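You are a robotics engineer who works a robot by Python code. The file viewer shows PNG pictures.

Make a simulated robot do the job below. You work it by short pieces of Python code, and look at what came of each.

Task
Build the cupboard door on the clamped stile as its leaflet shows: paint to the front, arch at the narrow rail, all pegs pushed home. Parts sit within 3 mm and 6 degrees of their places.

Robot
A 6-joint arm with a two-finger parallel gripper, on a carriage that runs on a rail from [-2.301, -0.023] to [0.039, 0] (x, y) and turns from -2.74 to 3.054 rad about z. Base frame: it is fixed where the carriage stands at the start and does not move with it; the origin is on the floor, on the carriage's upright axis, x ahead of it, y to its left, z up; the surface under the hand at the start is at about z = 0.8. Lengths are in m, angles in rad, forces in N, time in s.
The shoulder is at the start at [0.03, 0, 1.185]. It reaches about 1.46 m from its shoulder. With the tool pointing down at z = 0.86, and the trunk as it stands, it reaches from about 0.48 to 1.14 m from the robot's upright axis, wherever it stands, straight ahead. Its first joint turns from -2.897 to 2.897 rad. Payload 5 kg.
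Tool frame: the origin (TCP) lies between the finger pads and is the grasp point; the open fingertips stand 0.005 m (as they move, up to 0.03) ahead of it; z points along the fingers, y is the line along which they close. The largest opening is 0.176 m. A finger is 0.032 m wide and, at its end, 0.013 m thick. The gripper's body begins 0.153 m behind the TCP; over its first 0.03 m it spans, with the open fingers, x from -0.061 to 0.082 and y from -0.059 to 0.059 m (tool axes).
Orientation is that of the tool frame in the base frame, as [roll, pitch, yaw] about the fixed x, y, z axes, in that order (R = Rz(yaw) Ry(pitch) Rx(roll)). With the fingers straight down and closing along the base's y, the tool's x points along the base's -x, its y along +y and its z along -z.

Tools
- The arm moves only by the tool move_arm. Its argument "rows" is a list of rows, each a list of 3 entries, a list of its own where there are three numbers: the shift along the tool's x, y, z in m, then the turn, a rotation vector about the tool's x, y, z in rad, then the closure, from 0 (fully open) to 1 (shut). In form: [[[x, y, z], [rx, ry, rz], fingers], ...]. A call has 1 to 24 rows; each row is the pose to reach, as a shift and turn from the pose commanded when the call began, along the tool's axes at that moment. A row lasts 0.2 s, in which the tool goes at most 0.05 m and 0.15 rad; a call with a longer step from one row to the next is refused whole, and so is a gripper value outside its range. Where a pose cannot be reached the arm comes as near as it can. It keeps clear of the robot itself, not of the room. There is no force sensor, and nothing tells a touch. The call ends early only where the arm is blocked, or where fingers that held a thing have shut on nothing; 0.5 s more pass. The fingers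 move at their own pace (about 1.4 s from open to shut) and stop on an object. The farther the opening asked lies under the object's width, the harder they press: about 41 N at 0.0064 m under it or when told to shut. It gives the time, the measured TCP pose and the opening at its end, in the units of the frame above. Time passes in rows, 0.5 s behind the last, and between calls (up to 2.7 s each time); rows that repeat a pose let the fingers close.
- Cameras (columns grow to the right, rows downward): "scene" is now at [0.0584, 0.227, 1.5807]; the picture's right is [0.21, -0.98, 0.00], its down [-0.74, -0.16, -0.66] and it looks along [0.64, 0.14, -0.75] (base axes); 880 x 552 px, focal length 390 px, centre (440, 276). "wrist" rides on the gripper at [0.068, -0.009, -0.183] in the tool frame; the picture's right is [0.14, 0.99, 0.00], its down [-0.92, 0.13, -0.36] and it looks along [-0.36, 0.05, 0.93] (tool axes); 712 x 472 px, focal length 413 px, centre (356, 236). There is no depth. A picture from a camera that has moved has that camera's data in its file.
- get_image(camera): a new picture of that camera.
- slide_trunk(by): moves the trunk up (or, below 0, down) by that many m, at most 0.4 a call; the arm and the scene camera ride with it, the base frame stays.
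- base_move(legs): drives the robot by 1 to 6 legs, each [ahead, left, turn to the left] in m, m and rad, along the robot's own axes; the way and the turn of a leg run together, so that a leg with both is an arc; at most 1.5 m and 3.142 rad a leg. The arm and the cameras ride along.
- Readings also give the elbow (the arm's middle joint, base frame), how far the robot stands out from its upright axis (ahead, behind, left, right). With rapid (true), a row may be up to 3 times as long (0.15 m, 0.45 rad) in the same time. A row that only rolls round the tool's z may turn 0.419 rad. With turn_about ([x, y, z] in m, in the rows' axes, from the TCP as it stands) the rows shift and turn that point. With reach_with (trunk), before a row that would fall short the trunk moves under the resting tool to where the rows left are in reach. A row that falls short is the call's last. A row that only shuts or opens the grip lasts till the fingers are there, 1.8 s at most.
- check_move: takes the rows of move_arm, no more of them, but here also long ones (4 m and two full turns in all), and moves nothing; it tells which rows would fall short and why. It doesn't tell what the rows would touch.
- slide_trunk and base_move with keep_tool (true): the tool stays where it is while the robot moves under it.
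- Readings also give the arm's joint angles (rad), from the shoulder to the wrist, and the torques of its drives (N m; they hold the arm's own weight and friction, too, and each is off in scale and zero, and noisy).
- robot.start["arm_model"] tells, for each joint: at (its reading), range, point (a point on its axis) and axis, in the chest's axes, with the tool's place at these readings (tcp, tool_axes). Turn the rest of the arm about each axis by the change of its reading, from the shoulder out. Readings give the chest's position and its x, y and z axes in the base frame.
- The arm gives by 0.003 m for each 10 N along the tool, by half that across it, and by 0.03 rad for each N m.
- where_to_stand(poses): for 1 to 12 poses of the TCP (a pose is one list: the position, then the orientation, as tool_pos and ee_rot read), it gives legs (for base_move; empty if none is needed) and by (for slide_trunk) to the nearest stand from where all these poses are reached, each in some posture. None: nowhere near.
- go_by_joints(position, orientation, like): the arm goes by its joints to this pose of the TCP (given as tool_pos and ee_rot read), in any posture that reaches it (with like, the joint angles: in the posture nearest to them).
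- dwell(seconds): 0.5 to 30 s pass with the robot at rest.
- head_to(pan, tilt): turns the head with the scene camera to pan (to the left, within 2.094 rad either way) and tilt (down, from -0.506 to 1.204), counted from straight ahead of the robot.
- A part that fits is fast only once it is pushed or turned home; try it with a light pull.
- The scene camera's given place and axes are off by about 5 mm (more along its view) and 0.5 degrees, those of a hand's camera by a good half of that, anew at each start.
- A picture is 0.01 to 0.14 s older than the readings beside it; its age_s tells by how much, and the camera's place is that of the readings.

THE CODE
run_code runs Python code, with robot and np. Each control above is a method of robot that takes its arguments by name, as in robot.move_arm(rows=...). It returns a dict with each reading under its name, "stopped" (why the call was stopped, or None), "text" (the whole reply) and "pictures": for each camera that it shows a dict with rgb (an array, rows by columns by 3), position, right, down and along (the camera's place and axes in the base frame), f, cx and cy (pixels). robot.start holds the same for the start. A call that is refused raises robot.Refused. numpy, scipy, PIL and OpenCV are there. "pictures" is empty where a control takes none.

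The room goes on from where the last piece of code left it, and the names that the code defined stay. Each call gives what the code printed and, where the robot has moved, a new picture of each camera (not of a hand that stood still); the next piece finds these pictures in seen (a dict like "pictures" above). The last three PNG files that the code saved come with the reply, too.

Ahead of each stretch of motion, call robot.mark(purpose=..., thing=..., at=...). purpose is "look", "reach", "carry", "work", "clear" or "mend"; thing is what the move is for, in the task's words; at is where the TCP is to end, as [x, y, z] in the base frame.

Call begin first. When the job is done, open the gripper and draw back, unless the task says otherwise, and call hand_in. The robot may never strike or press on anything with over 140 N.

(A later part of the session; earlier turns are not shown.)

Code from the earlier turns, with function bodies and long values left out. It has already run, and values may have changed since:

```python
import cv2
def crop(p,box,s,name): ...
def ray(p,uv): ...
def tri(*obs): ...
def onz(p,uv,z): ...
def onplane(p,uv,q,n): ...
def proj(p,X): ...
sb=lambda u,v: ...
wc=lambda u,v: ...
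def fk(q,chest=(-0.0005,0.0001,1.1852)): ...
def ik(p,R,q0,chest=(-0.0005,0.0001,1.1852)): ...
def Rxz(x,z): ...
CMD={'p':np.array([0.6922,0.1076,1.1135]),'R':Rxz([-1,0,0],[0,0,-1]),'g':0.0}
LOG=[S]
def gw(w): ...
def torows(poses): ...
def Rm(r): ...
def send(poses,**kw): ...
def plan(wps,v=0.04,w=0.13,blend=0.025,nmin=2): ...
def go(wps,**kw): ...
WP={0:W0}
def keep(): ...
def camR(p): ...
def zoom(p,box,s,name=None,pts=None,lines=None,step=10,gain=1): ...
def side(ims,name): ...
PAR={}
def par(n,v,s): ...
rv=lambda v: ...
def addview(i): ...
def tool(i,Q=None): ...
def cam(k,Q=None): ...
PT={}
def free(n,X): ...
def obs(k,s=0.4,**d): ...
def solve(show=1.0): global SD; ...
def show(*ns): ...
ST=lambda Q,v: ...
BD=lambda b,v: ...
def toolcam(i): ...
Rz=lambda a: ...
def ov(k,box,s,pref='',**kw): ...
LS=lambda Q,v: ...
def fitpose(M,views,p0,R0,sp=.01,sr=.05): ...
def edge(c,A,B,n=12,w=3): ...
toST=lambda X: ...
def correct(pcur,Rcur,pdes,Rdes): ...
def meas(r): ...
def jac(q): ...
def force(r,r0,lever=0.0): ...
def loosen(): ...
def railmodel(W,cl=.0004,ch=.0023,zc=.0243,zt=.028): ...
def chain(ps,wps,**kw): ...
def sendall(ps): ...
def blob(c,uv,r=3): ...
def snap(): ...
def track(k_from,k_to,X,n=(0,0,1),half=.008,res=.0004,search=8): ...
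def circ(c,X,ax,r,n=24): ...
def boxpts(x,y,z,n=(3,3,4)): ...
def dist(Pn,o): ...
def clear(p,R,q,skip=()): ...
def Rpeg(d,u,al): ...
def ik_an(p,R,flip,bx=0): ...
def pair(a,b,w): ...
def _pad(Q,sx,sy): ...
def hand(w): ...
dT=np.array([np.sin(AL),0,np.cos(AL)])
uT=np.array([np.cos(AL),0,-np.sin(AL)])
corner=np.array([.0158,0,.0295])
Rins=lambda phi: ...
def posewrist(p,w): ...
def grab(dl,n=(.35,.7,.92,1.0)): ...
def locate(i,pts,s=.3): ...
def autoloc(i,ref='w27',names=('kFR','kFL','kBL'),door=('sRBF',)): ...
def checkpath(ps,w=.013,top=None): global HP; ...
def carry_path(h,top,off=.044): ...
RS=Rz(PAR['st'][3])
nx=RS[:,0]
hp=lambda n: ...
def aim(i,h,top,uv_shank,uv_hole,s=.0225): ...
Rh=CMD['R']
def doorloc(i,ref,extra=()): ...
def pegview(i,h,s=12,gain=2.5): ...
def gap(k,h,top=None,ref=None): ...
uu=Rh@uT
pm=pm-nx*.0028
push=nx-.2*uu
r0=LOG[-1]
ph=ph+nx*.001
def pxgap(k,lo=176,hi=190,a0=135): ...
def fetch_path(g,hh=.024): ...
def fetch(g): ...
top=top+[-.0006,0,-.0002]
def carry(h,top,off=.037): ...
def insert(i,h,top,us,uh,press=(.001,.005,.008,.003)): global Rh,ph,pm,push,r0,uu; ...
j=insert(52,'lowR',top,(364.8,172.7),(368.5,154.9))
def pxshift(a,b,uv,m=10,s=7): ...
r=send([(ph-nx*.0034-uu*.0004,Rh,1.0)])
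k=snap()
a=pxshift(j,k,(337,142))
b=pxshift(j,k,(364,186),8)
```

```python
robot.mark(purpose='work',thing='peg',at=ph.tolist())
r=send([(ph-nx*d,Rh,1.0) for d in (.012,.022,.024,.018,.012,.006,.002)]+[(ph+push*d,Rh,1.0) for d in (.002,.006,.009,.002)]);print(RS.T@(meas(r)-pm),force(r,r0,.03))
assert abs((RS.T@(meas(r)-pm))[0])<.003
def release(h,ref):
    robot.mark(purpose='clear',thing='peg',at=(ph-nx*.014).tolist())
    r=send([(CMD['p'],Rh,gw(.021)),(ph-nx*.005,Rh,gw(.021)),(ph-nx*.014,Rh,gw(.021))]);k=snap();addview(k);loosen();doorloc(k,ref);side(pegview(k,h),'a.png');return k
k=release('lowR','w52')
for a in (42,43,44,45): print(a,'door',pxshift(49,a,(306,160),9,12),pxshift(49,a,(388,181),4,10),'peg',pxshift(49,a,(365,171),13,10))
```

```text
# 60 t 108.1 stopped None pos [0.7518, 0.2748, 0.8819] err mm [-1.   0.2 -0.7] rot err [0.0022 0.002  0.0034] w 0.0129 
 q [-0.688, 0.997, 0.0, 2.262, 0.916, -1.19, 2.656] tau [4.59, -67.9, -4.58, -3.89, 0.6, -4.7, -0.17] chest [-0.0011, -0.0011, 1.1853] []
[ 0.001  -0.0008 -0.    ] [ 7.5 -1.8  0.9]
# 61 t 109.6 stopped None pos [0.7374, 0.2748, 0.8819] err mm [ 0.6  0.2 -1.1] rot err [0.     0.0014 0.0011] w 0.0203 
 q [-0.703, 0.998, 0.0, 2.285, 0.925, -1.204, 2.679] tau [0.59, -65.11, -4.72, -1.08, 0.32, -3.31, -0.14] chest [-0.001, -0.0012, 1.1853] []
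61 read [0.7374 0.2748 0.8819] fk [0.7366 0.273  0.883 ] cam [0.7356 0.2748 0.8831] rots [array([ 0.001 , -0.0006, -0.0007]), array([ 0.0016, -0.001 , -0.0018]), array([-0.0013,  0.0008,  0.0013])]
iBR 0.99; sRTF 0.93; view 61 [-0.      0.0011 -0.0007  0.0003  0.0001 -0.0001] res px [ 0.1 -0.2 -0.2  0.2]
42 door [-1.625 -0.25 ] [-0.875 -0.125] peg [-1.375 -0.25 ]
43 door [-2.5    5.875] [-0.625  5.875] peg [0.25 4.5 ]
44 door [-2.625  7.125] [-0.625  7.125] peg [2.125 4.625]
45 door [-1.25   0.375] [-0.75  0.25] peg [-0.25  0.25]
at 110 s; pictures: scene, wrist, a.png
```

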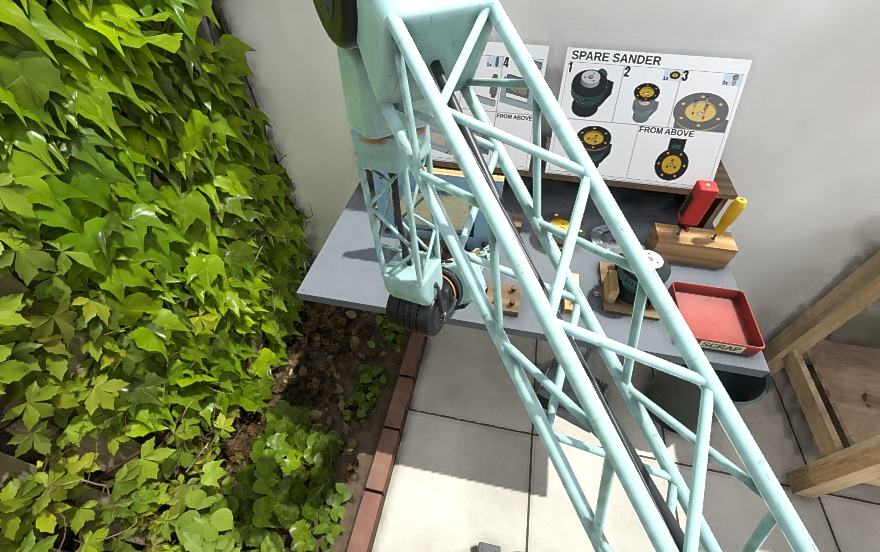

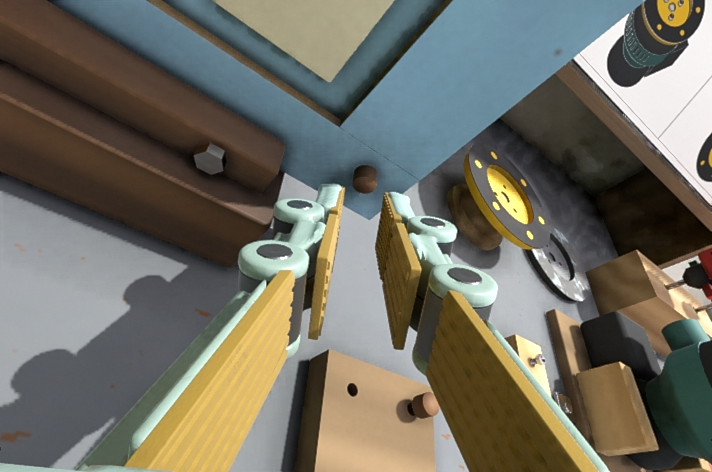

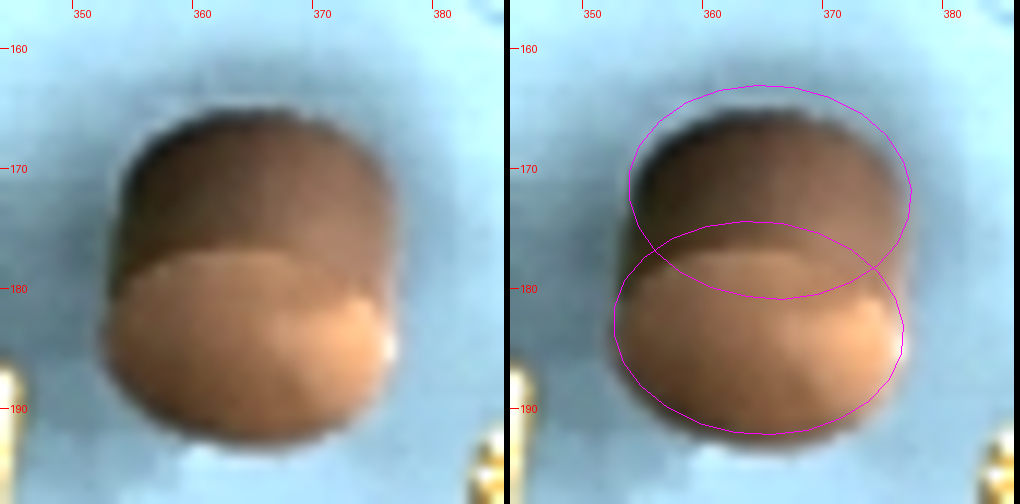

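```python
def thumb(h,ref,du=-.0018,depth=(-.007,-.003,.001)):
    robot.mark(purpose='work',thing='peg',at=(ph-nx*.007).tolist())
    r=send([(CMD['p'],Rh,1.0)]+[(ph+uu*du+nx*d-uu*.2*max(0,d+.007),Rh,1.0) for d in depth]);print(RS.T@(meas(r)-pm),force(r,r0,.03));a=snap();addview(a);loosen();doorloc(a,ref)
    robot.mark(purpose='clear',thing='peg',at=(ph-nx*.016).tolist())
    r=send([(ph+uu*du-nx*d,Rh,1.0) for d in (.006,.016)]);k=snap();addview(k);loosen();doorloc(k,ref);side([pegview(a,h)[1]]+pegview(k,h),'a.png');return k
k=thumb('lowR','w52')
```

```text
# 62 t 111.1 stopped None pos [0.7441, 0.2741, 0.8798] err mm [-7.7  1.  -0.2] rot err [-0.0018  0.0025 -0.0006] w 0.0 
 q [-0.693, 1.002, 0.0, 2.271, 0.922, -1.197, 2.667] tau [5.64, -71.15, -4.51, -12.12, -2.13, -5.81, -0.16] chest [-0.0014, 0.0008, 1.1845] []
[-0.0059 -0.0015 -0.0031] [22.1  2.7 -2.4]
62 read [0.7441 0.2741 0.8798] fk [0.7438 0.2736 0.8792] cam [0.7434 0.2747 0.8811] rots [array([ 0.0008, -0.0005,  0.0005]), array([ 0.0011,  0.0003, -0.0015]), array([-0.001 ,  0.0001,  0.0005])]
iBR 0.99; sRTF 0.92; view 62 [-0.0002 -0.0004 -0.      0.0006 -0.     -0.0004] res px [ 0.2 -0.3 -0.2  1. ]
# 63 t 112.0 stopped None pos [0.7347, 0.2736, 0.8812] err mm [-0.1 -0.1 -0.2] rot err [-0.0006  0.0022 -0.0009] w 0.0 
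 q [-0.707, 1.0, 0.0, 2.29, 0.925, -1.206, 2.684] tau [0.31, -65.71, -4.39, -0.54, 0.08, -3.37, 0.03] chest [0.0012, 0.0012, 1.1838] []
63 read [0.7347 0.2736 0.8812] fk [0.7352 0.2759 0.88  ] cam [0.7342 0.274  0.8817] rots [array([ 0.0004, -0.0012, -0.0019]), array([ 0.001 , -0.0001,  0.001 ]), array([-0.0007,  0.0007,  0.0004])]
iBR 0.99; sRTF 0.93; view 63 [-0.      0.0006 -0.0001  0.0004  0.     -0.0002] res px [ 0.  -0.5 -0.1  0.6]
at 112 s; pictures: scene, wrist, a.png
```

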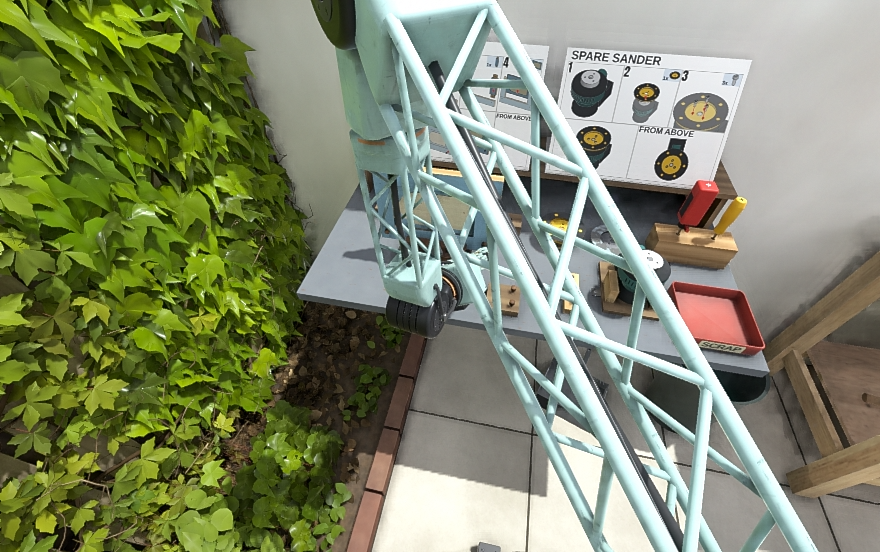

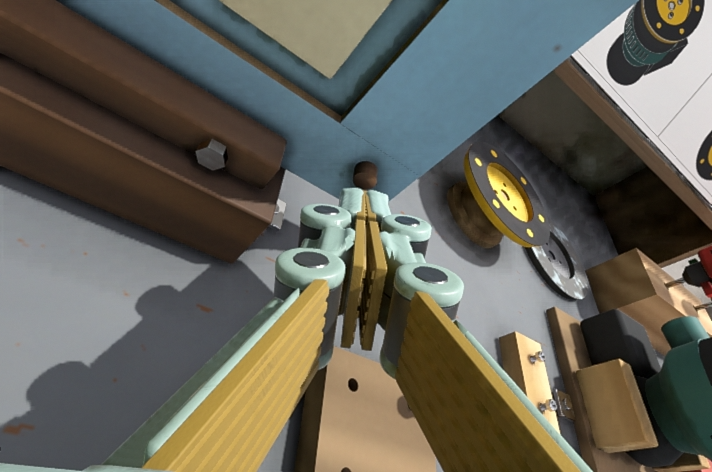

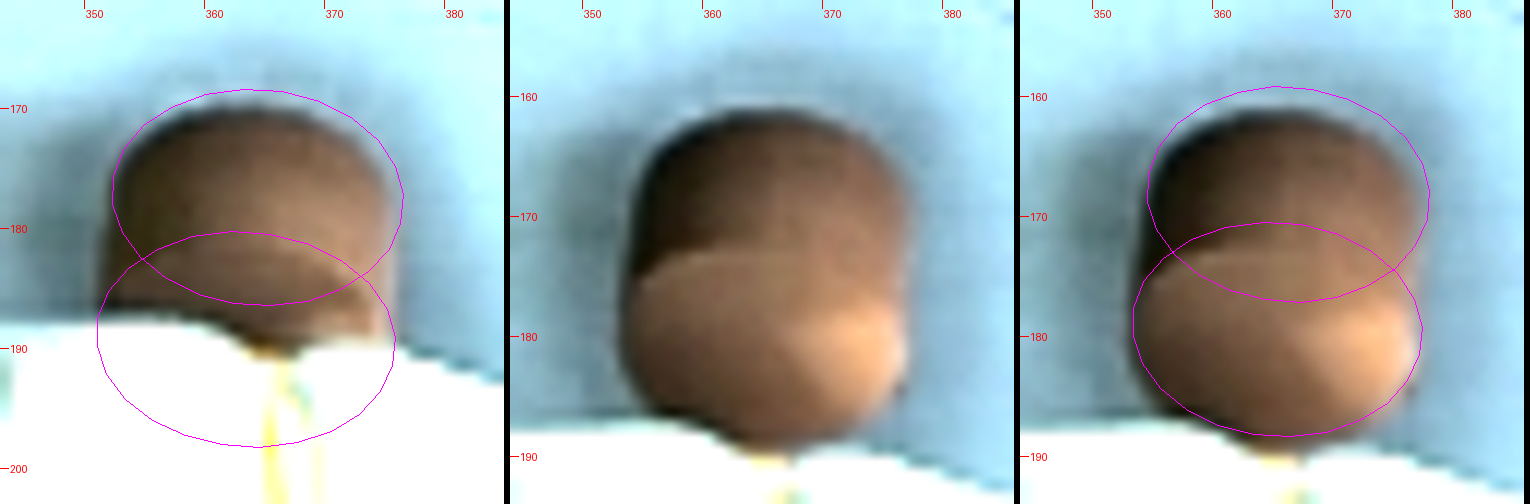

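```python
top=fetch('gBR')
```

```text
16 ['8door', '13door', '19door', '24door', '29block', '33block', '37door', '41door', '43block', '42block', '39block', '36block', '31block', '26block', '21block', '16block'] q [-0.7   0.7   0.    2.07  0.8  -1.18 -0.53] [-0.51  0.98  0.    2.37  2.02 -0.45  2.63] max step [0.02 0.04 0.   0.04 0.2  0.09 0.32]
# 64 t 115.6 stopped None pos [0.6894, 0.1879, 0.8849] err mm [-1.   0.4 -0.1] rot err [ 0.0042 -0.0001  0.0029] w 0.0241 
 q [-0.522, 0.784, 0.0, 2.077, 2.016, -0.583, -0.524] tau [0.13, -63.69, -5.21, -7.27, -0.65, -1.82, -0.16] chest [0.0009, 0.0012, 1.1838] []
64 read [0.6894 0.1879 0.8849] fk [0.6901 0.1895 0.8835] cam [0.6876 0.1875 0.8852] rots [array([ 0.0008, -0.0002, -0.0002]), array([ 0.0004,  0.0003, -0.0006]), array([-0.0006, -0.    ,  0.0004])]
kFR [258.1568 120.0878] 0.97
kBL [468.9243  98.5255] 0.88
sRBF [574.3171 211.9884] 0.99
view 64 [-0.0004  0.0015 -0.0008  0.0005  0.0001 -0.0018] res px [-0.2 -0.7  2.5  1.2 -0.2 -0.2]
move [ 0.0021 -0.0023 -0.0229]
# 65 t 117.1 stopped None pos [0.6919, 0.186, 0.8615] err mm [-0.2  0.3 -0.6] rot err [ 0.0007  0.002  -0.0002] w 0.0125 
 q [-0.517, 0.82, 0.0, 2.068, 1.977, -0.574, -0.482] tau [0.03, -65.37, -5.22, -7.18, -0.77, -1.91, -0.17] chest [0.001, 0.0012, 1.1838] []
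65 read [0.6919 0.186  0.8615] fk [0.6941 0.1872 0.8614] cam [0.6917 0.1858 0.8626] rots [array([ 0.0012,  0.    , -0.0008]), array([ 0.0012, -0.0007,  0.0002]), array([-0.0012,  0.0004,  0.0003])]
kFR [246.2126 138.239 ] 0.98
kBL None 0.0
sRBF [587.688 238.856] 0.99
view 65 [-0.0012  0.001   0.0003  0.0005 -0.0005 -0.0006] res px [-0.1 -0.2  0.1  0.2]
err u,y,d [ 0.0006 -0.0004  0.0013]
at 117 s; pictures: scene, wrist, a.png
```

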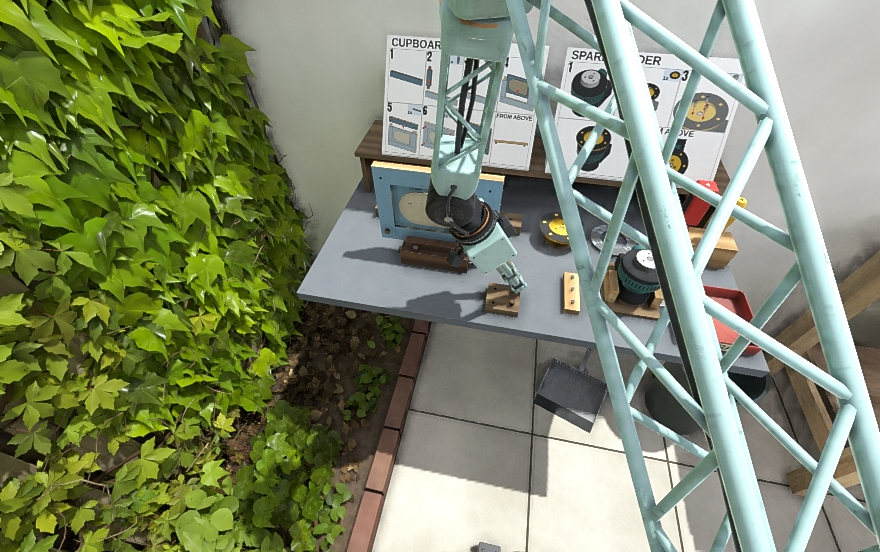

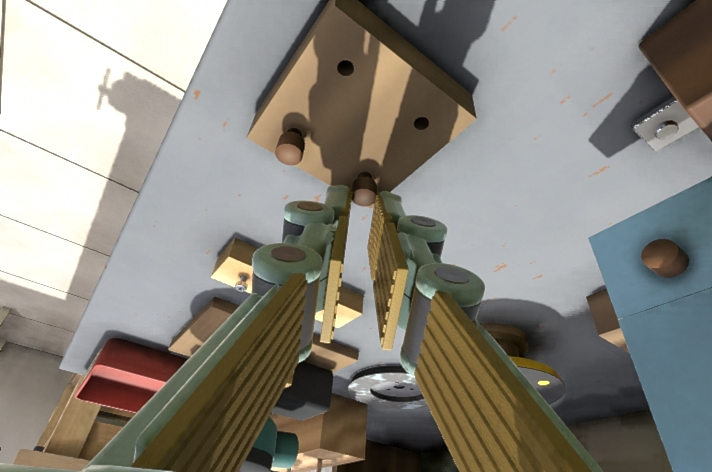

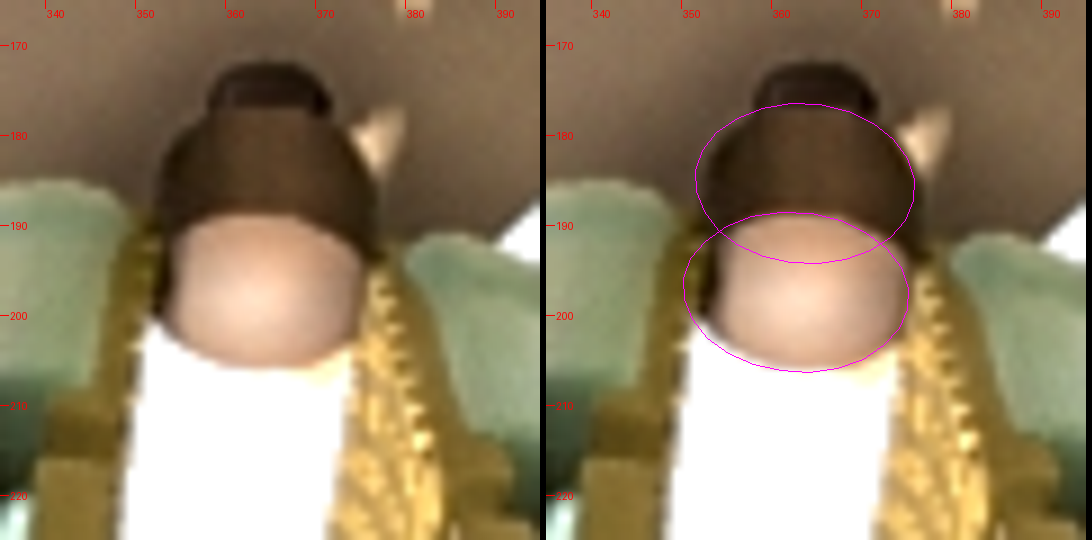

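```python
im65=pegview(65,'lowR',7,1.5);side(im65,'b.png')
i=carry('topL',top)
```

```text
18 ['0block', '8block', '21block', '33block', '45block', '51door', '52door', '54door', '53door', '52door', '51door', '49door', '46door', '42door', '38door', '33door', '28door', '21door'] q [-1.04  0.69  0.    1.79  1.58 -1.31 -0.54] [-0.52  0.93  0.    2.15  2.03 -0.56  1.61] max step [0.06 0.04 0.   0.05 0.12 0.08 0.25]
# 66 t 121.1 stopped None pos [0.7174, 0.531, 1.0409] err mm [0.4 0.9 0.3] rot err [-0.0031 -0.0032 -0.0001] w 0.0125 
 q [-1.037, 0.937, 0.0, 1.787, 1.604, -1.314, 1.6] tau [0.73, -74.89, -4.24, -10.5, -1.3, -3.16, -0.19] chest [0.0011, 0.0012, 1.1838] []
66 read [0.7174 0.531  1.0409] fk [0.7187 0.5319 1.039 ] cam [0.7159 0.5299 1.0405] rots [array([ 0.0013, -0.0012,  0.0022]), array([-0.0004, -0.0014, -0.0003]), array([-0.0004,  0.0013, -0.001 ])]
at 121 s; pictures: scene, wrist, b.png, a.png
```

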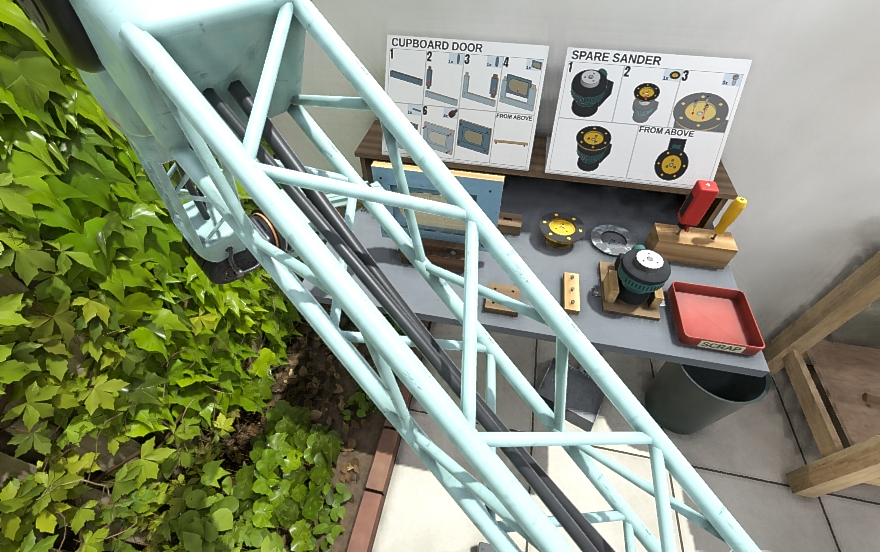

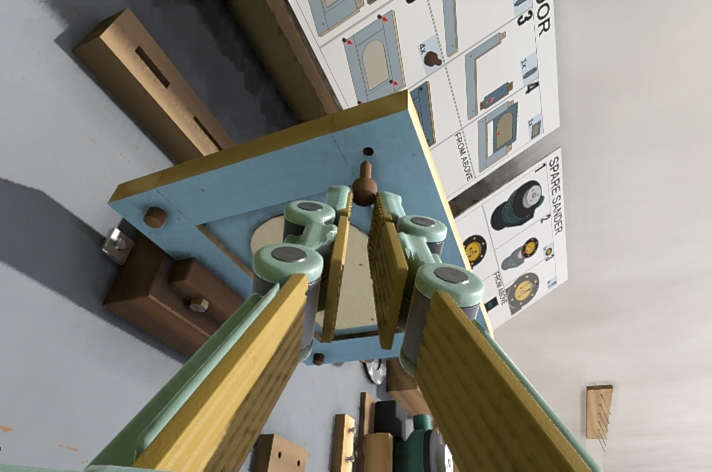

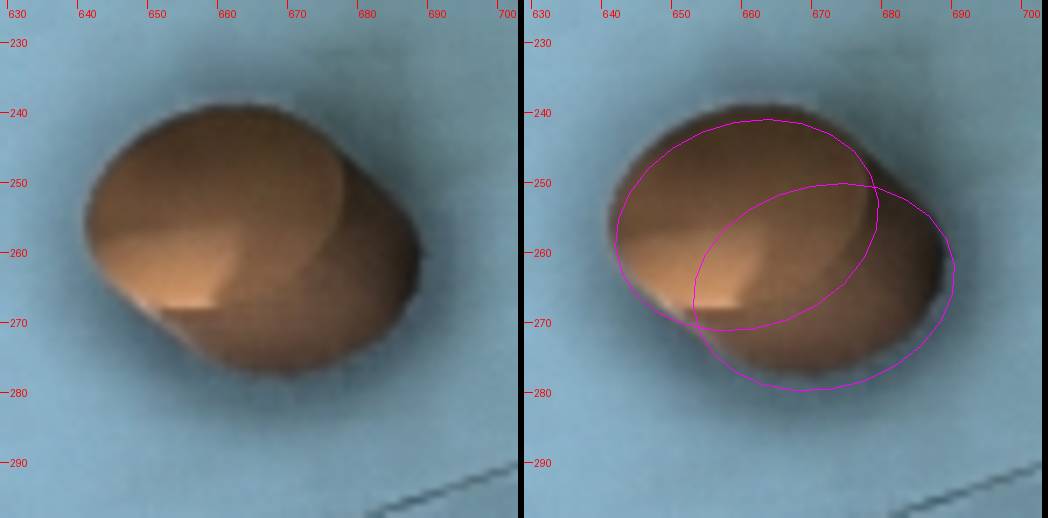

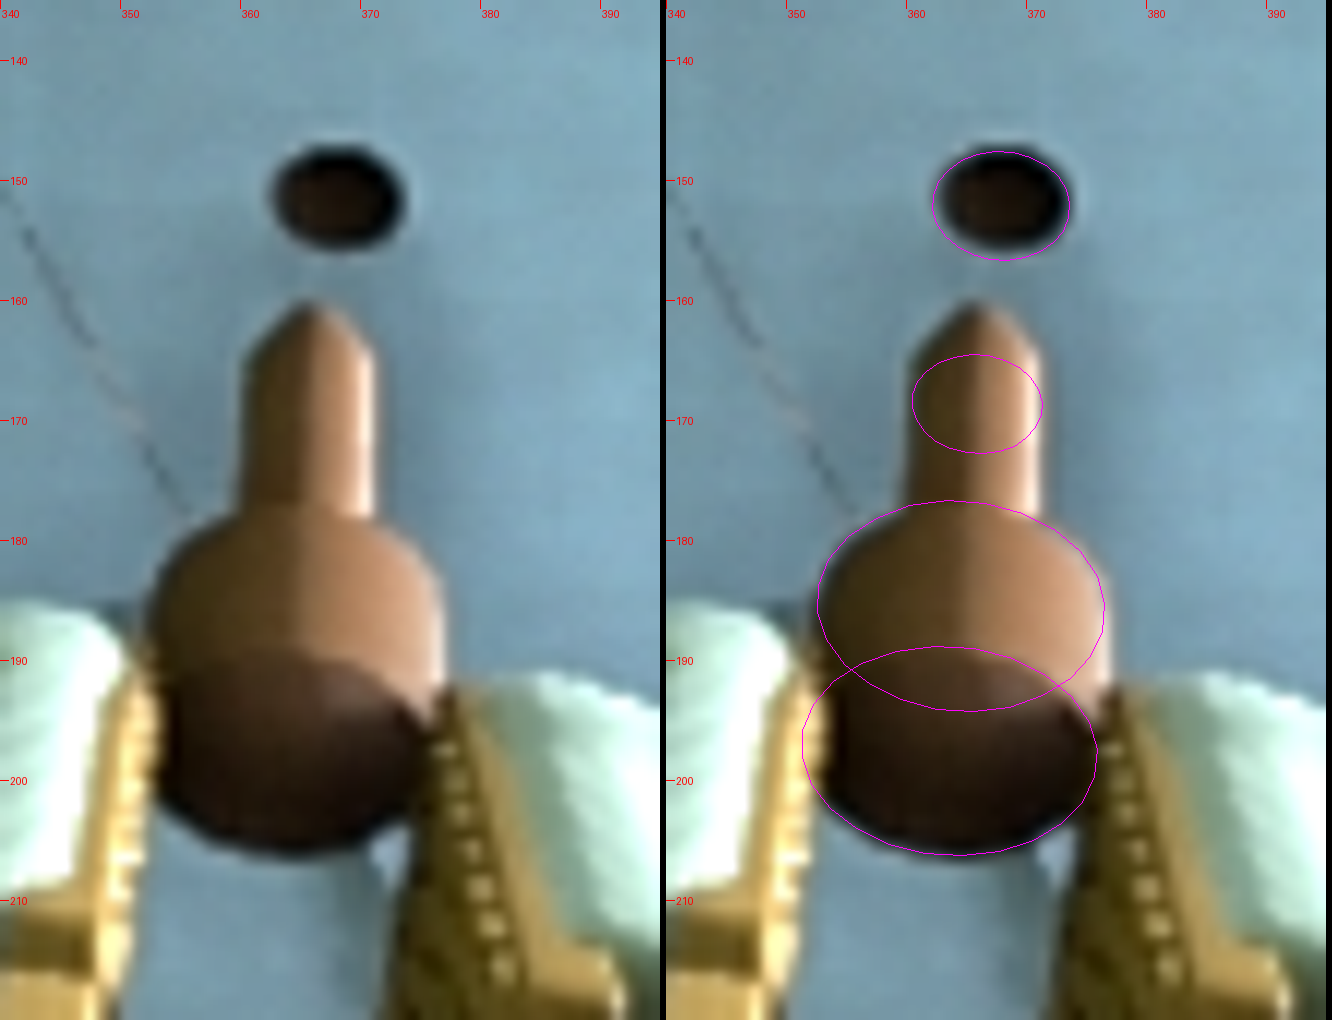

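```python
locate(66,[(hp('topL'),(368.2,151.4))])
j=insert(66,'topL',top,(365.8,168.6),(368.2,151.4),press=(.001,.005,.007,.003))
doorloc(j,'w66');side(pegview(j,'topL'),'a.png');print(pxgap(j,172,190))
```

```text
view 66 [-0.0003 -0.0003 -0.0002  0.      0.0001 -0.0001] res px [-0.   0.1]
shank seen - model (tool) [ 0.0001 -0.0001  0.    ]
hole seen - model [-0.  0.  0.] to home [ 0.0283 -0.0002  0.0006] axis [ 1.     -0.0024  0.0018] tool-cmd [-0.0003  0.0003 -0.0006]
# 67 t 122.5 stopped None pos [0.7367, 0.53, 1.0412] err mm [ 0.4 -0.1 -0. ] rot err [ 0.0032 -0.0009  0.0015] w 0.0125 
 q [-1.014, 0.939, 0.0, 1.768, 1.587, -1.297, 1.587] tau [0.63, -74.36, -3.95, -11.4, -1.76, -3.0, -0.21] chest [0.001, 0.0012, 1.1838] []
[-0.0073 -0.0001 -0.0004] [ 1.4  0.9 -0.2]
# 68 t 124.1 stopped None pos [0.7492, 0.5295, 1.0407] err mm [ 0.9 -0.2 -0.2] rot err [ 0.0027 -0.0016  0.003 ] w 0.0125 
 q [-1.002, 0.942, 0.0, 1.754, 1.574, -1.29, 1.578] tau [0.89, -75.67, -5.34, -10.03, -1.73, -3.09, -0.07] chest [0.0011, 0.0012, 1.1838] []
[0.0048 0.0004 0.0002] [0.7 0.4 0.2]
68 read [0.7492 0.5295 1.0407] fk [0.75   0.5317 1.0409] cam [0.7479 0.5299 1.0411] rots [array([-0.0003, -0.0017, -0.0008]), array([ 0.0021, -0.0011,  0.0013]), array([-0.0009,  0.0014, -0.0003])]
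sLBF 0.99; sRBF 0.98; iBL 0.97; iBR 0.93; oTL 0.97; sLTF 0.98; view 68 [-0.0003 -0.0006 -0.0009  0.0004 -0.002   0.001 ] res px [-0.1 -0.1 -0.1 -0.4  0.3  0.   0.7  0.1 -0.1  4.6 -0.2 -0.2]
[154.74 177.81  23.06]
at 124 s; pictures: scene, wrist, a.png
```

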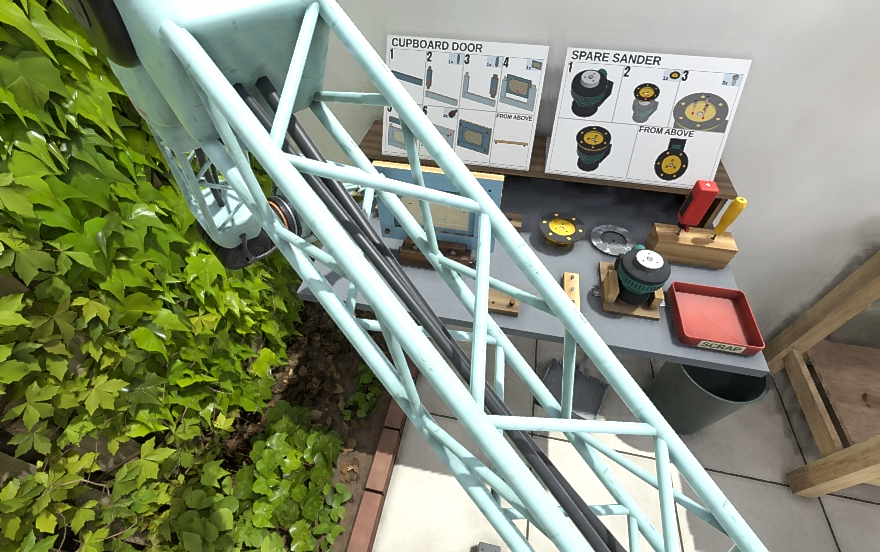

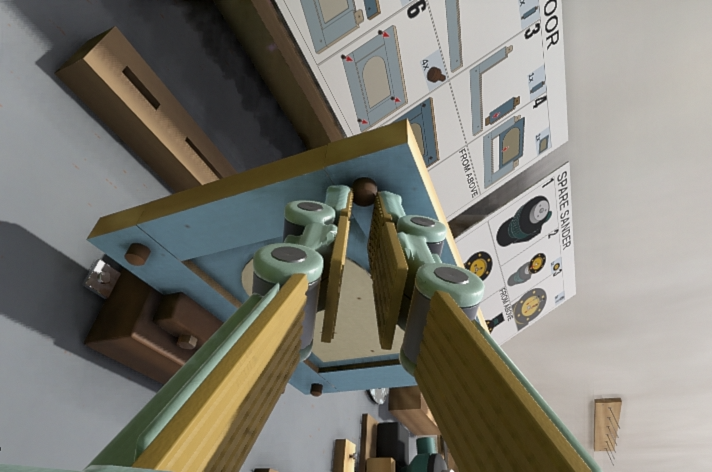

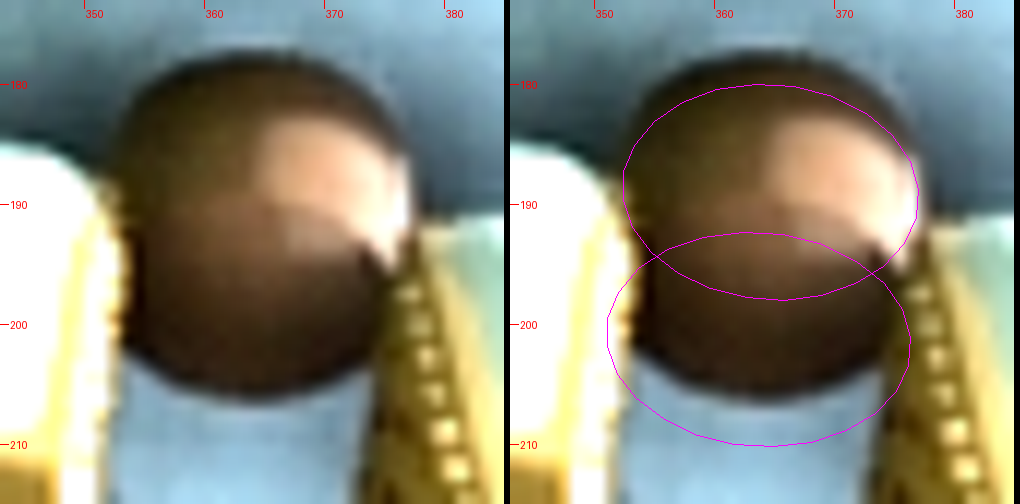

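```python
def lean(k,ref='w66'):
    pts=[]
    for n in ('sLBF','sRBF','sLTF'):
        X=PT[n](PAR);uv,s=track(ref,'w%d'%k,X,n=-nx,half=.006,res=.0003,search=12)
        if s>.9: pts.append((X,uv))
    locate(k,pts);c=cam('w%d'%k)
    e=edge(c,ST(PAR,[-.01,.3,.135]),ST(PAR,[-.01,.3,.168]),7,6)
    print('top-left x offset mm',np.round(1000*(np.median([toST(onplane(c,u,ST(PAR,[0,.3,0]),RS[:,1]))[0] for u in e])+.01),2))
    e=edge(c,ST(PAR,[-.01,.3,-.038]),ST(PAR,[-.01,.3,-.006]),7,3)
    print('   (clamped stile:',np.round(1000*(np.median([toST(onplane(c,u,ST(PAR,[0,.3,0]),RS[:,1]))[0] for u in e])+.01),2),')')
lean(66);lean(68)
robot.mark(purpose='work',thing='peg',at=ph.tolist())
r=send([(ph+nx*.0003,Rh,1.0)]);k=snap();addview(k);loosen();lean(k);print(pxgap(k,172,190))
```

```text
view 66 [-0.0003 -0.0002 -0.0001 -0.0001  0.0003 -0.0001] res px [ 0.  0. -0.  0. -0.  0.]
top-left x offset mm -0.82
   (clamped stile: -0.57 )
view 68 [-0.0001 -0.0003 -0.0006  0.0002  0.0002  0.0015] res px [ 0.   0.2 -0.2 -0.3 -0.   0. ]
top-left x offset mm 2.77
   (clamped stile: -0.42 )
# 69 t 124.7 stopped None pos [0.7473, 0.5316, 1.0403] err mm [ 1.7  1.4 -0.9] rot err [ 0.0027 -0.0016  0.001 ] w 0.0125 
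 q [-1.005, 0.944, 0.0, 1.752, 1.58, -1.293, 1.576] tau [0.67, -74.74, -4.8, -11.04, -1.75, -2.98, -0.22] chest [0.0011, 0.0012, 1.1838] []
69 read [0.7473 0.5316 1.0403] fk [0.7479 0.5325 1.0398] cam [0.7454 0.5327 1.041 ] rots [array([-0.0002, -0.0023, -0.0007]), array([ 0.0004, -0.001 ,  0.0002]), array([-0.0001,  0.0017,  0.0003])]
view 69 [-0.0002 -0.0013 -0.0001 -0.0004  0.0001  0.0015] res px [-0.   0.1 -0.  -0.3  0.1  0.2]
top-left x offset mm 1.82
   (clamped stile: -0.2 )
[155.07 177.76  22.69]
at 125 s; pictures: scene, wrist
```

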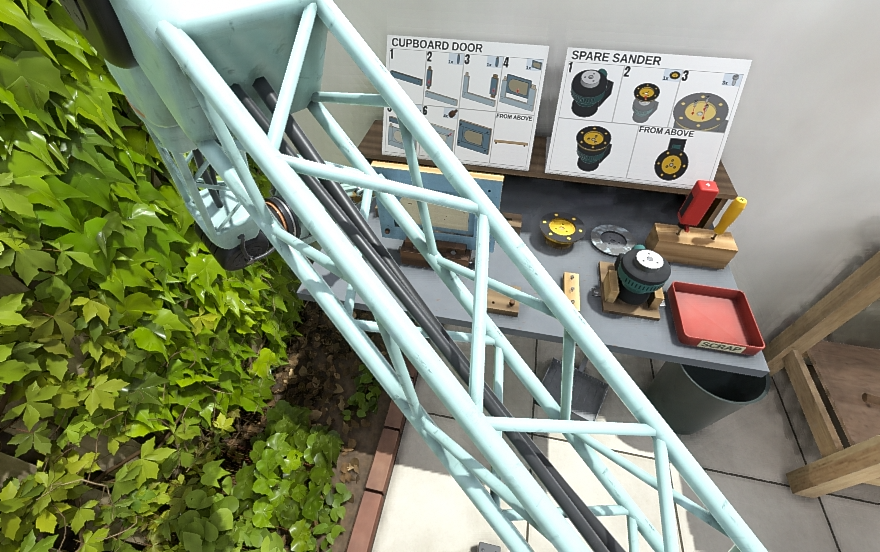

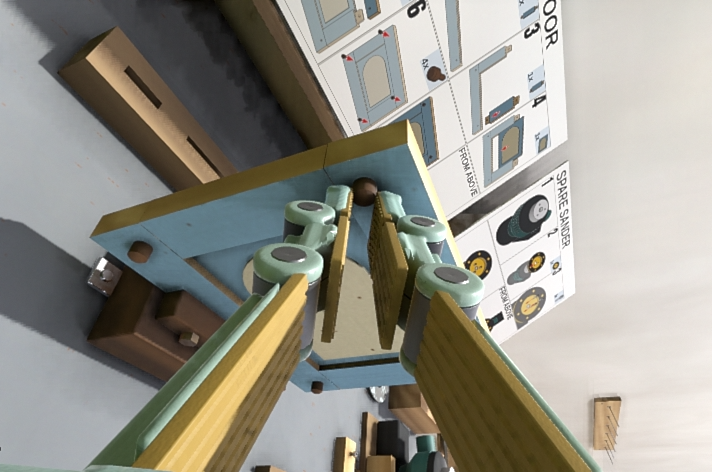

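```python
r=send([(ph-nx*.0013-uu*.0006,Rh,1.0)]);k=snap();addview(k);loosen();lean(k);g=pxgap(k,172,190);print(g)
if g[2]<23.8:
    ph=ph-nx*.0013-uu*.0006
    k=release('topL','w66');lean(k);print(pxgap(k,152,174,125))
```

```text
# 70 t 125.1 stopped None pos [0.7451, 0.5314, 1.04] err mm [ 1.1  1.7 -0.9] rot err [ 0.0027 -0.0016  0.003 ] w 0.0125 
 q [-1.005, 0.942, 0.0, 1.758, 1.578, -1.292, 1.58] tau [0.49, -74.77, -4.8, -10.87, -1.85, -3.1, -0.16] chest [0.0009, 0.0012, 1.1838] []
70 read [0.7451 0.5314 1.04  ] fk [0.7466 0.5309 1.0398] cam [0.7446 0.5313 1.0409] rots [array([ 0.0002, -0.0023, -0.0009]), array([ 0.0009, -0.0005, -0.0008]), array([-0.0006,  0.0014,  0.0008])]
view 70 [ 0.0003 -0.0004  0.      0.0001 -0.0003  0.0006] res px [ 0.1  0.1 -0.1 -0.2  0.  -0. ]
top-left x offset mm 0.62
   (clamped stile: -0.36 )
[155.07 177.84  22.77]
# 71 t 126.6 stopped None pos [0.7304, 0.5297, 1.0399] err mm [ 0.4  0.2 -1. ] rot err [0.0002 0.     0.005 ] w 0.0203 
 q [-1.021, 0.934, 0.0, 1.782, 1.585, -1.297, 1.597] tau [0.26, -73.98, -5.19, -9.31, -1.61, -3.22, -0.08] chest [0.0011, 0.0012, 1.1838] []
71 read [0.7304 0.5297 1.0399] fk [0.7316 0.5307 1.0403] cam [0.7306 0.5286 1.0414] rots [array([-0.0025, -0.0016, -0.0007]), array([ 0.0011, -0.0014,  0.0007]), array([0.0007, 0.0015, 0.    ])]
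sLBF 0.99; sRBF 0.98; iBL 0.98; iBR 0.96; oTR 0.91; oTL 0.97; sLTF 0.99; view 71 [-0.0003 -0.0006  0.      0.0015  0.0002  0.0038] res px [-0.6 -0.  -0.1 -0.1  0.2  0.1  0.3  0.2 -0.1 -0.7  0.1  0.5 -0.  -0.2]
view 71 [-0.0001 -0.0002 -0.0002  0.0003  0.0001  0.0016] res px [-0.3  0.  -0.1 -0.4  0.3  0.1]
top-left x offset mm 0.52
   (clamped stile: -0.43 )
[134.91 159.28  24.36]
at 127 s; pictures: scene, wrist, a.png
```

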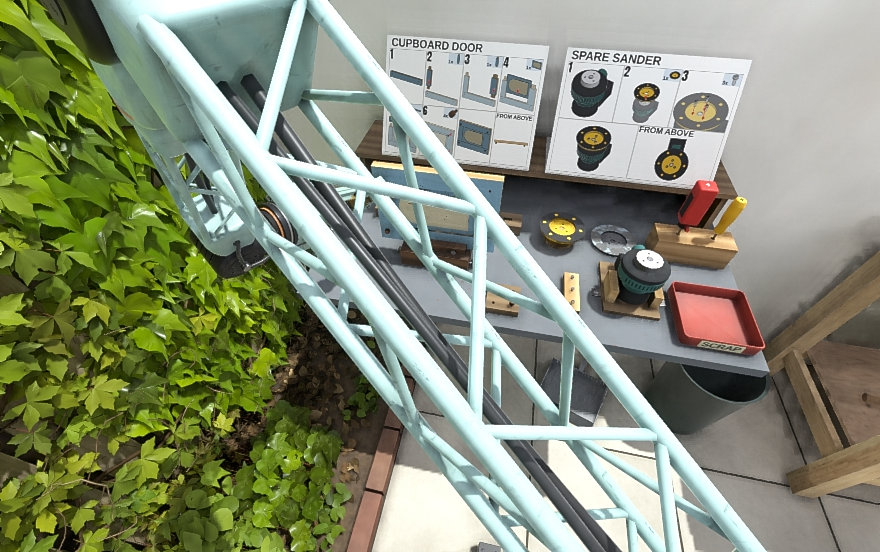

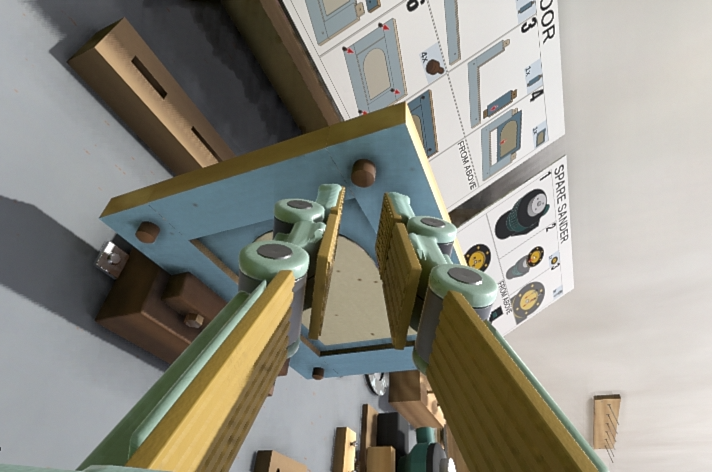

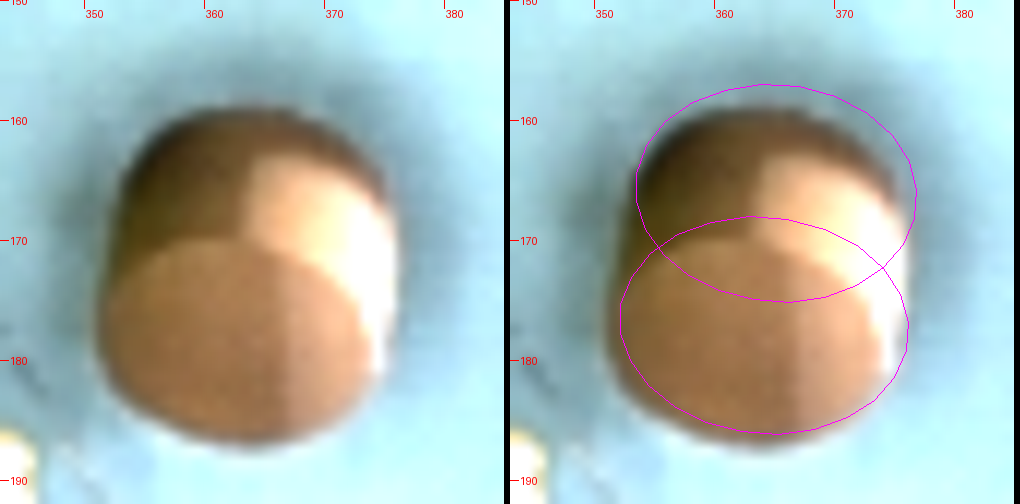

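```python
def thumb_soft(h,dmax,du):
    q=ph+uu*du
    robot.mark(purpose='work',thing='peg',at=(q+nx*dmax).tolist())
    r=send([(CMD['p'],Rh,1.0)]+[(q+nx*(dmax+d),Rh,1.0) for d in (-.007,-.0035,-.0015,0)]);print(force(r,r0,.03));a=snap();addview(a);loosen()
    robot.mark(purpose='clear',thing='peg',at=(q+nx*(dmax-.012)).tolist())
    r=send([(q+nx*(dmax+d),Rh,1.0) for d in (-.001,-.0025,-.005,-.012)]);k=snap();addview(k);loosen();return a,k
a,k=thumb_soft('topL',-.0005,-.001)
for x in (a,k): lean(x);print(pxgap(x,155,178,125))
side([zoom(WP[x],(335,125,395,200),8,gain=1.6) for x in (71,a,k)],'a.png')
```

```text
# 72 t 128.5 stopped None pos [0.7443, 0.5288, 1.0405] err mm [0.8 0.  0.1] rot err [0.0002 0.     0.003 ] w 0.0 
 q [-1.005, 0.942, 0.0, 1.759, 1.578, -1.292, 1.583] tau [0.41, -73.47, -5.02, -11.6, -1.46, -3.26, 0.07] chest [0.001, 0.0012, 1.1838] []
[ 0.7  0.4 -0. ]
72 read [0.7443 0.5288 1.0405] fk [0.7464 0.5305 1.0395] cam [0.7448 0.5301 1.0408] rots [array([-0.002 , -0.001 ,  0.0008]), array([ 0.003 , -0.0016,  0.0002]), array([-0.0005,  0.0013, -0.0005])]
# 73 t 129.9 stopped None pos [0.7319, 0.528, 1.0403] err mm [ 0.4 -0.7 -0.1] rot err [0.0002 0.     0.005 ] w 0.0 
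 q [-1.018, 0.935, 0.0, 1.78, 1.585, -1.297, 1.595] tau [1.03, -74.26, -4.93, -11.01, -1.53, -3.18, -0.2] chest [0.001, 0.0011, 1.1838] []
73 read [0.7319 0.528  1.0403] fk [0.7335 0.5292 1.04  ] cam [0.7315 0.5284 1.0406] rots [array([-0.0017, -0.0016,  0.001 ]), array([ 0.001 , -0.0011, -0.0002]), array([ 0.0004,  0.0013, -0.0004])]
view 72 [-0.0012 -0.0005 -0.0002 -0.0005  0.0005 -0.    ] res px [ 0.1  0.  -0.1  0.1]
top-left x offset mm 4.52
   (clamped stile: -0.51 )
[145.58 168.42  22.84]
view 73 [ 0.0002  0.0005  0.      0.0006 -0.0003  0.0001] res px [-0.1 -0.2  0.   0.1]
top-left x offset mm 0.59
   (clamped stile: -0.69 )
[135.97 159.14  23.17]
at 130 s; pictures: scene, wrist, a.png
```

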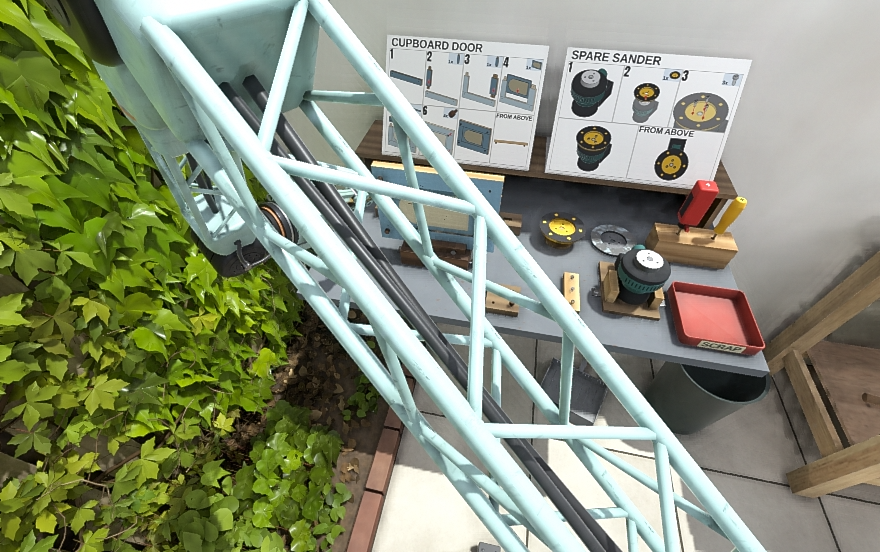

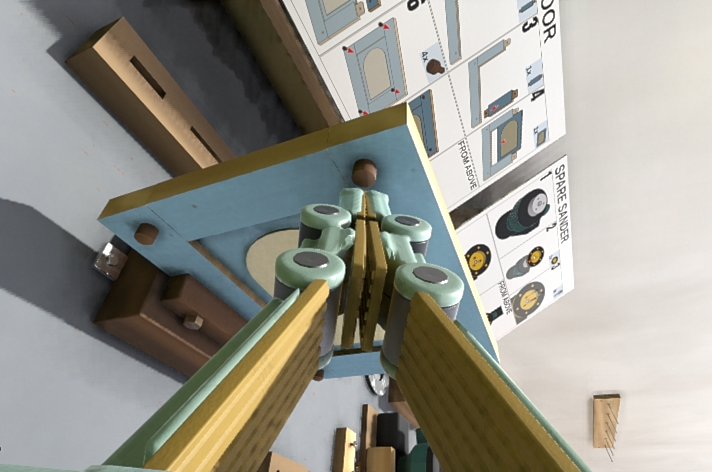

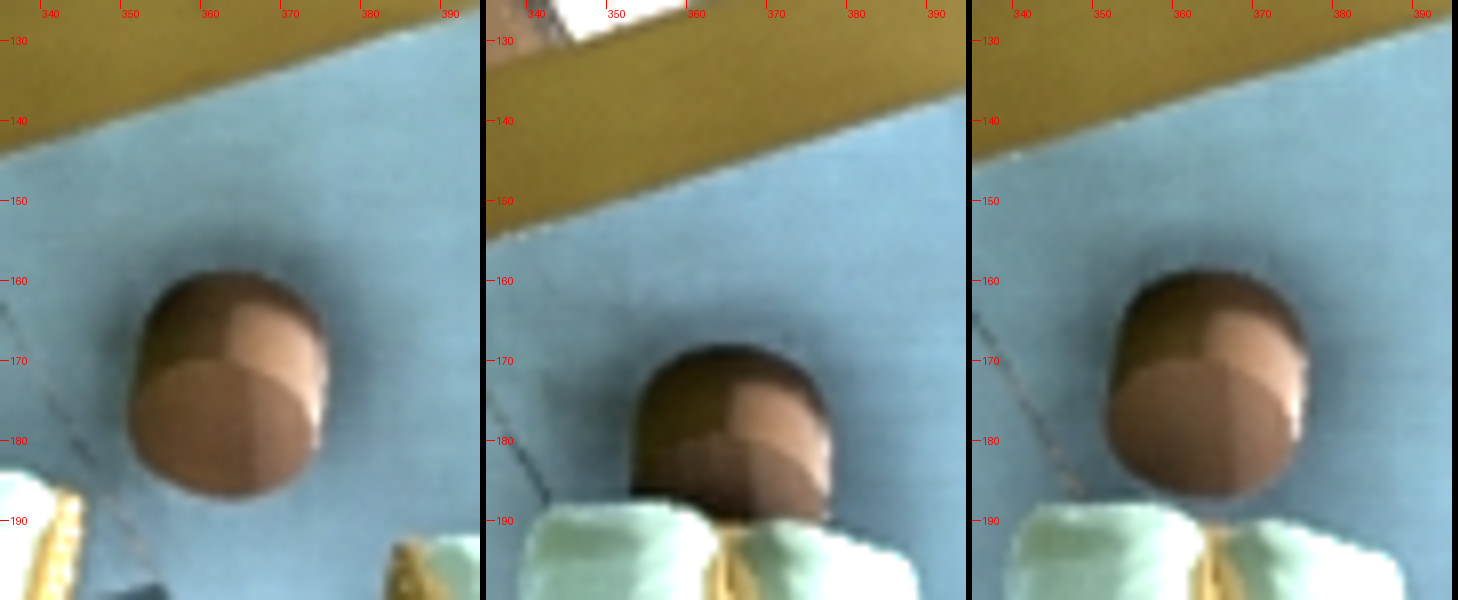

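```python
topT=corner-uT*.0017-dT*.0076
top=fetch('gFR')
```

```text
14 ['13door', '19door', '28door', '37door', '46door', '55door', '64door', '72door', '79door', '59block', '42block', '31block', '23block', '16block'] q [-1.02  0.69  0.    1.8   1.53 -1.26 -0.41] [-0.56  0.92  0.    2.24  1.96 -0.55  1.54] max step [0.06 0.04 0.   0.06 0.15 0.08 0.27]
# 74 t 133.1 stopped None pos [0.647, 0.187, 0.8834] err mm [ 0.7 -0.4 -1.2] rot err [ 0.0003  0.0007 -0.0017] w 0.0238 
 q [-0.555, 0.768, 0.0, 2.157, 1.958, -0.569, -0.414] tau [0.27, -62.66, -4.59, -5.71, -0.91, -1.66, 0.2] chest [0.0011, 0.0012, 1.1838] []
74 read [0.647  0.187  0.8834] fk [0.648  0.1883 0.8815] cam [0.6446 0.1859 0.8834] rots [array([ 0.0004, -0.0016, -0.0001]), array([-0.0002, -0.0003,  0.001 ]), array([-0.0001,  0.0009, -0.0004])]
kFR None 0.0
kFL None 0.0
kBL None 0.0
gFR None 0.0
sRBF None 0.0
view 74 [0. 0. 0. 0. 0. 0.] res px []
move [ 0.0003  0.0006 -0.0223]
# 75 t 134.6 stopped None pos [0.6465, 0.189, 0.8611] err mm [-0.   1.2 -1.2] rot err [-0.0002  0.0015 -0.0012] w 0.0128 
 q [-0.557, 0.801, 0.0, 2.154, 1.916, -0.56, -0.361] tau [1.26, -62.59, -4.53, -6.02, -0.49, -1.75, -0.16] chest [0.001, 0.0012, 1.1838] []
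75 read [0.6465 0.189  0.8611] fk [0.6477 0.1892 0.8614] cam [0.6466 0.1874 0.8616] rots [array([ 0.001 , -0.001 ,  0.0006]), array([-0.0003, -0.0009,  0.0002]), array([-0.0003,  0.001 , -0.0004])]
kFR [317.8712 184.0486] 0.83
kFL None 0.0
kBL [533.9747 169.1035] 0.53
sRBF [632.0463 276.2191] 0.98
view 75 [ 0.0001  0.0003 -0.      0.      0.      0.0002] res px [ 0. -0.]
err u,y,d [-0.0007 -0.001   0.0008]
at 135 s; pictures: scene, wrist, a.png
```

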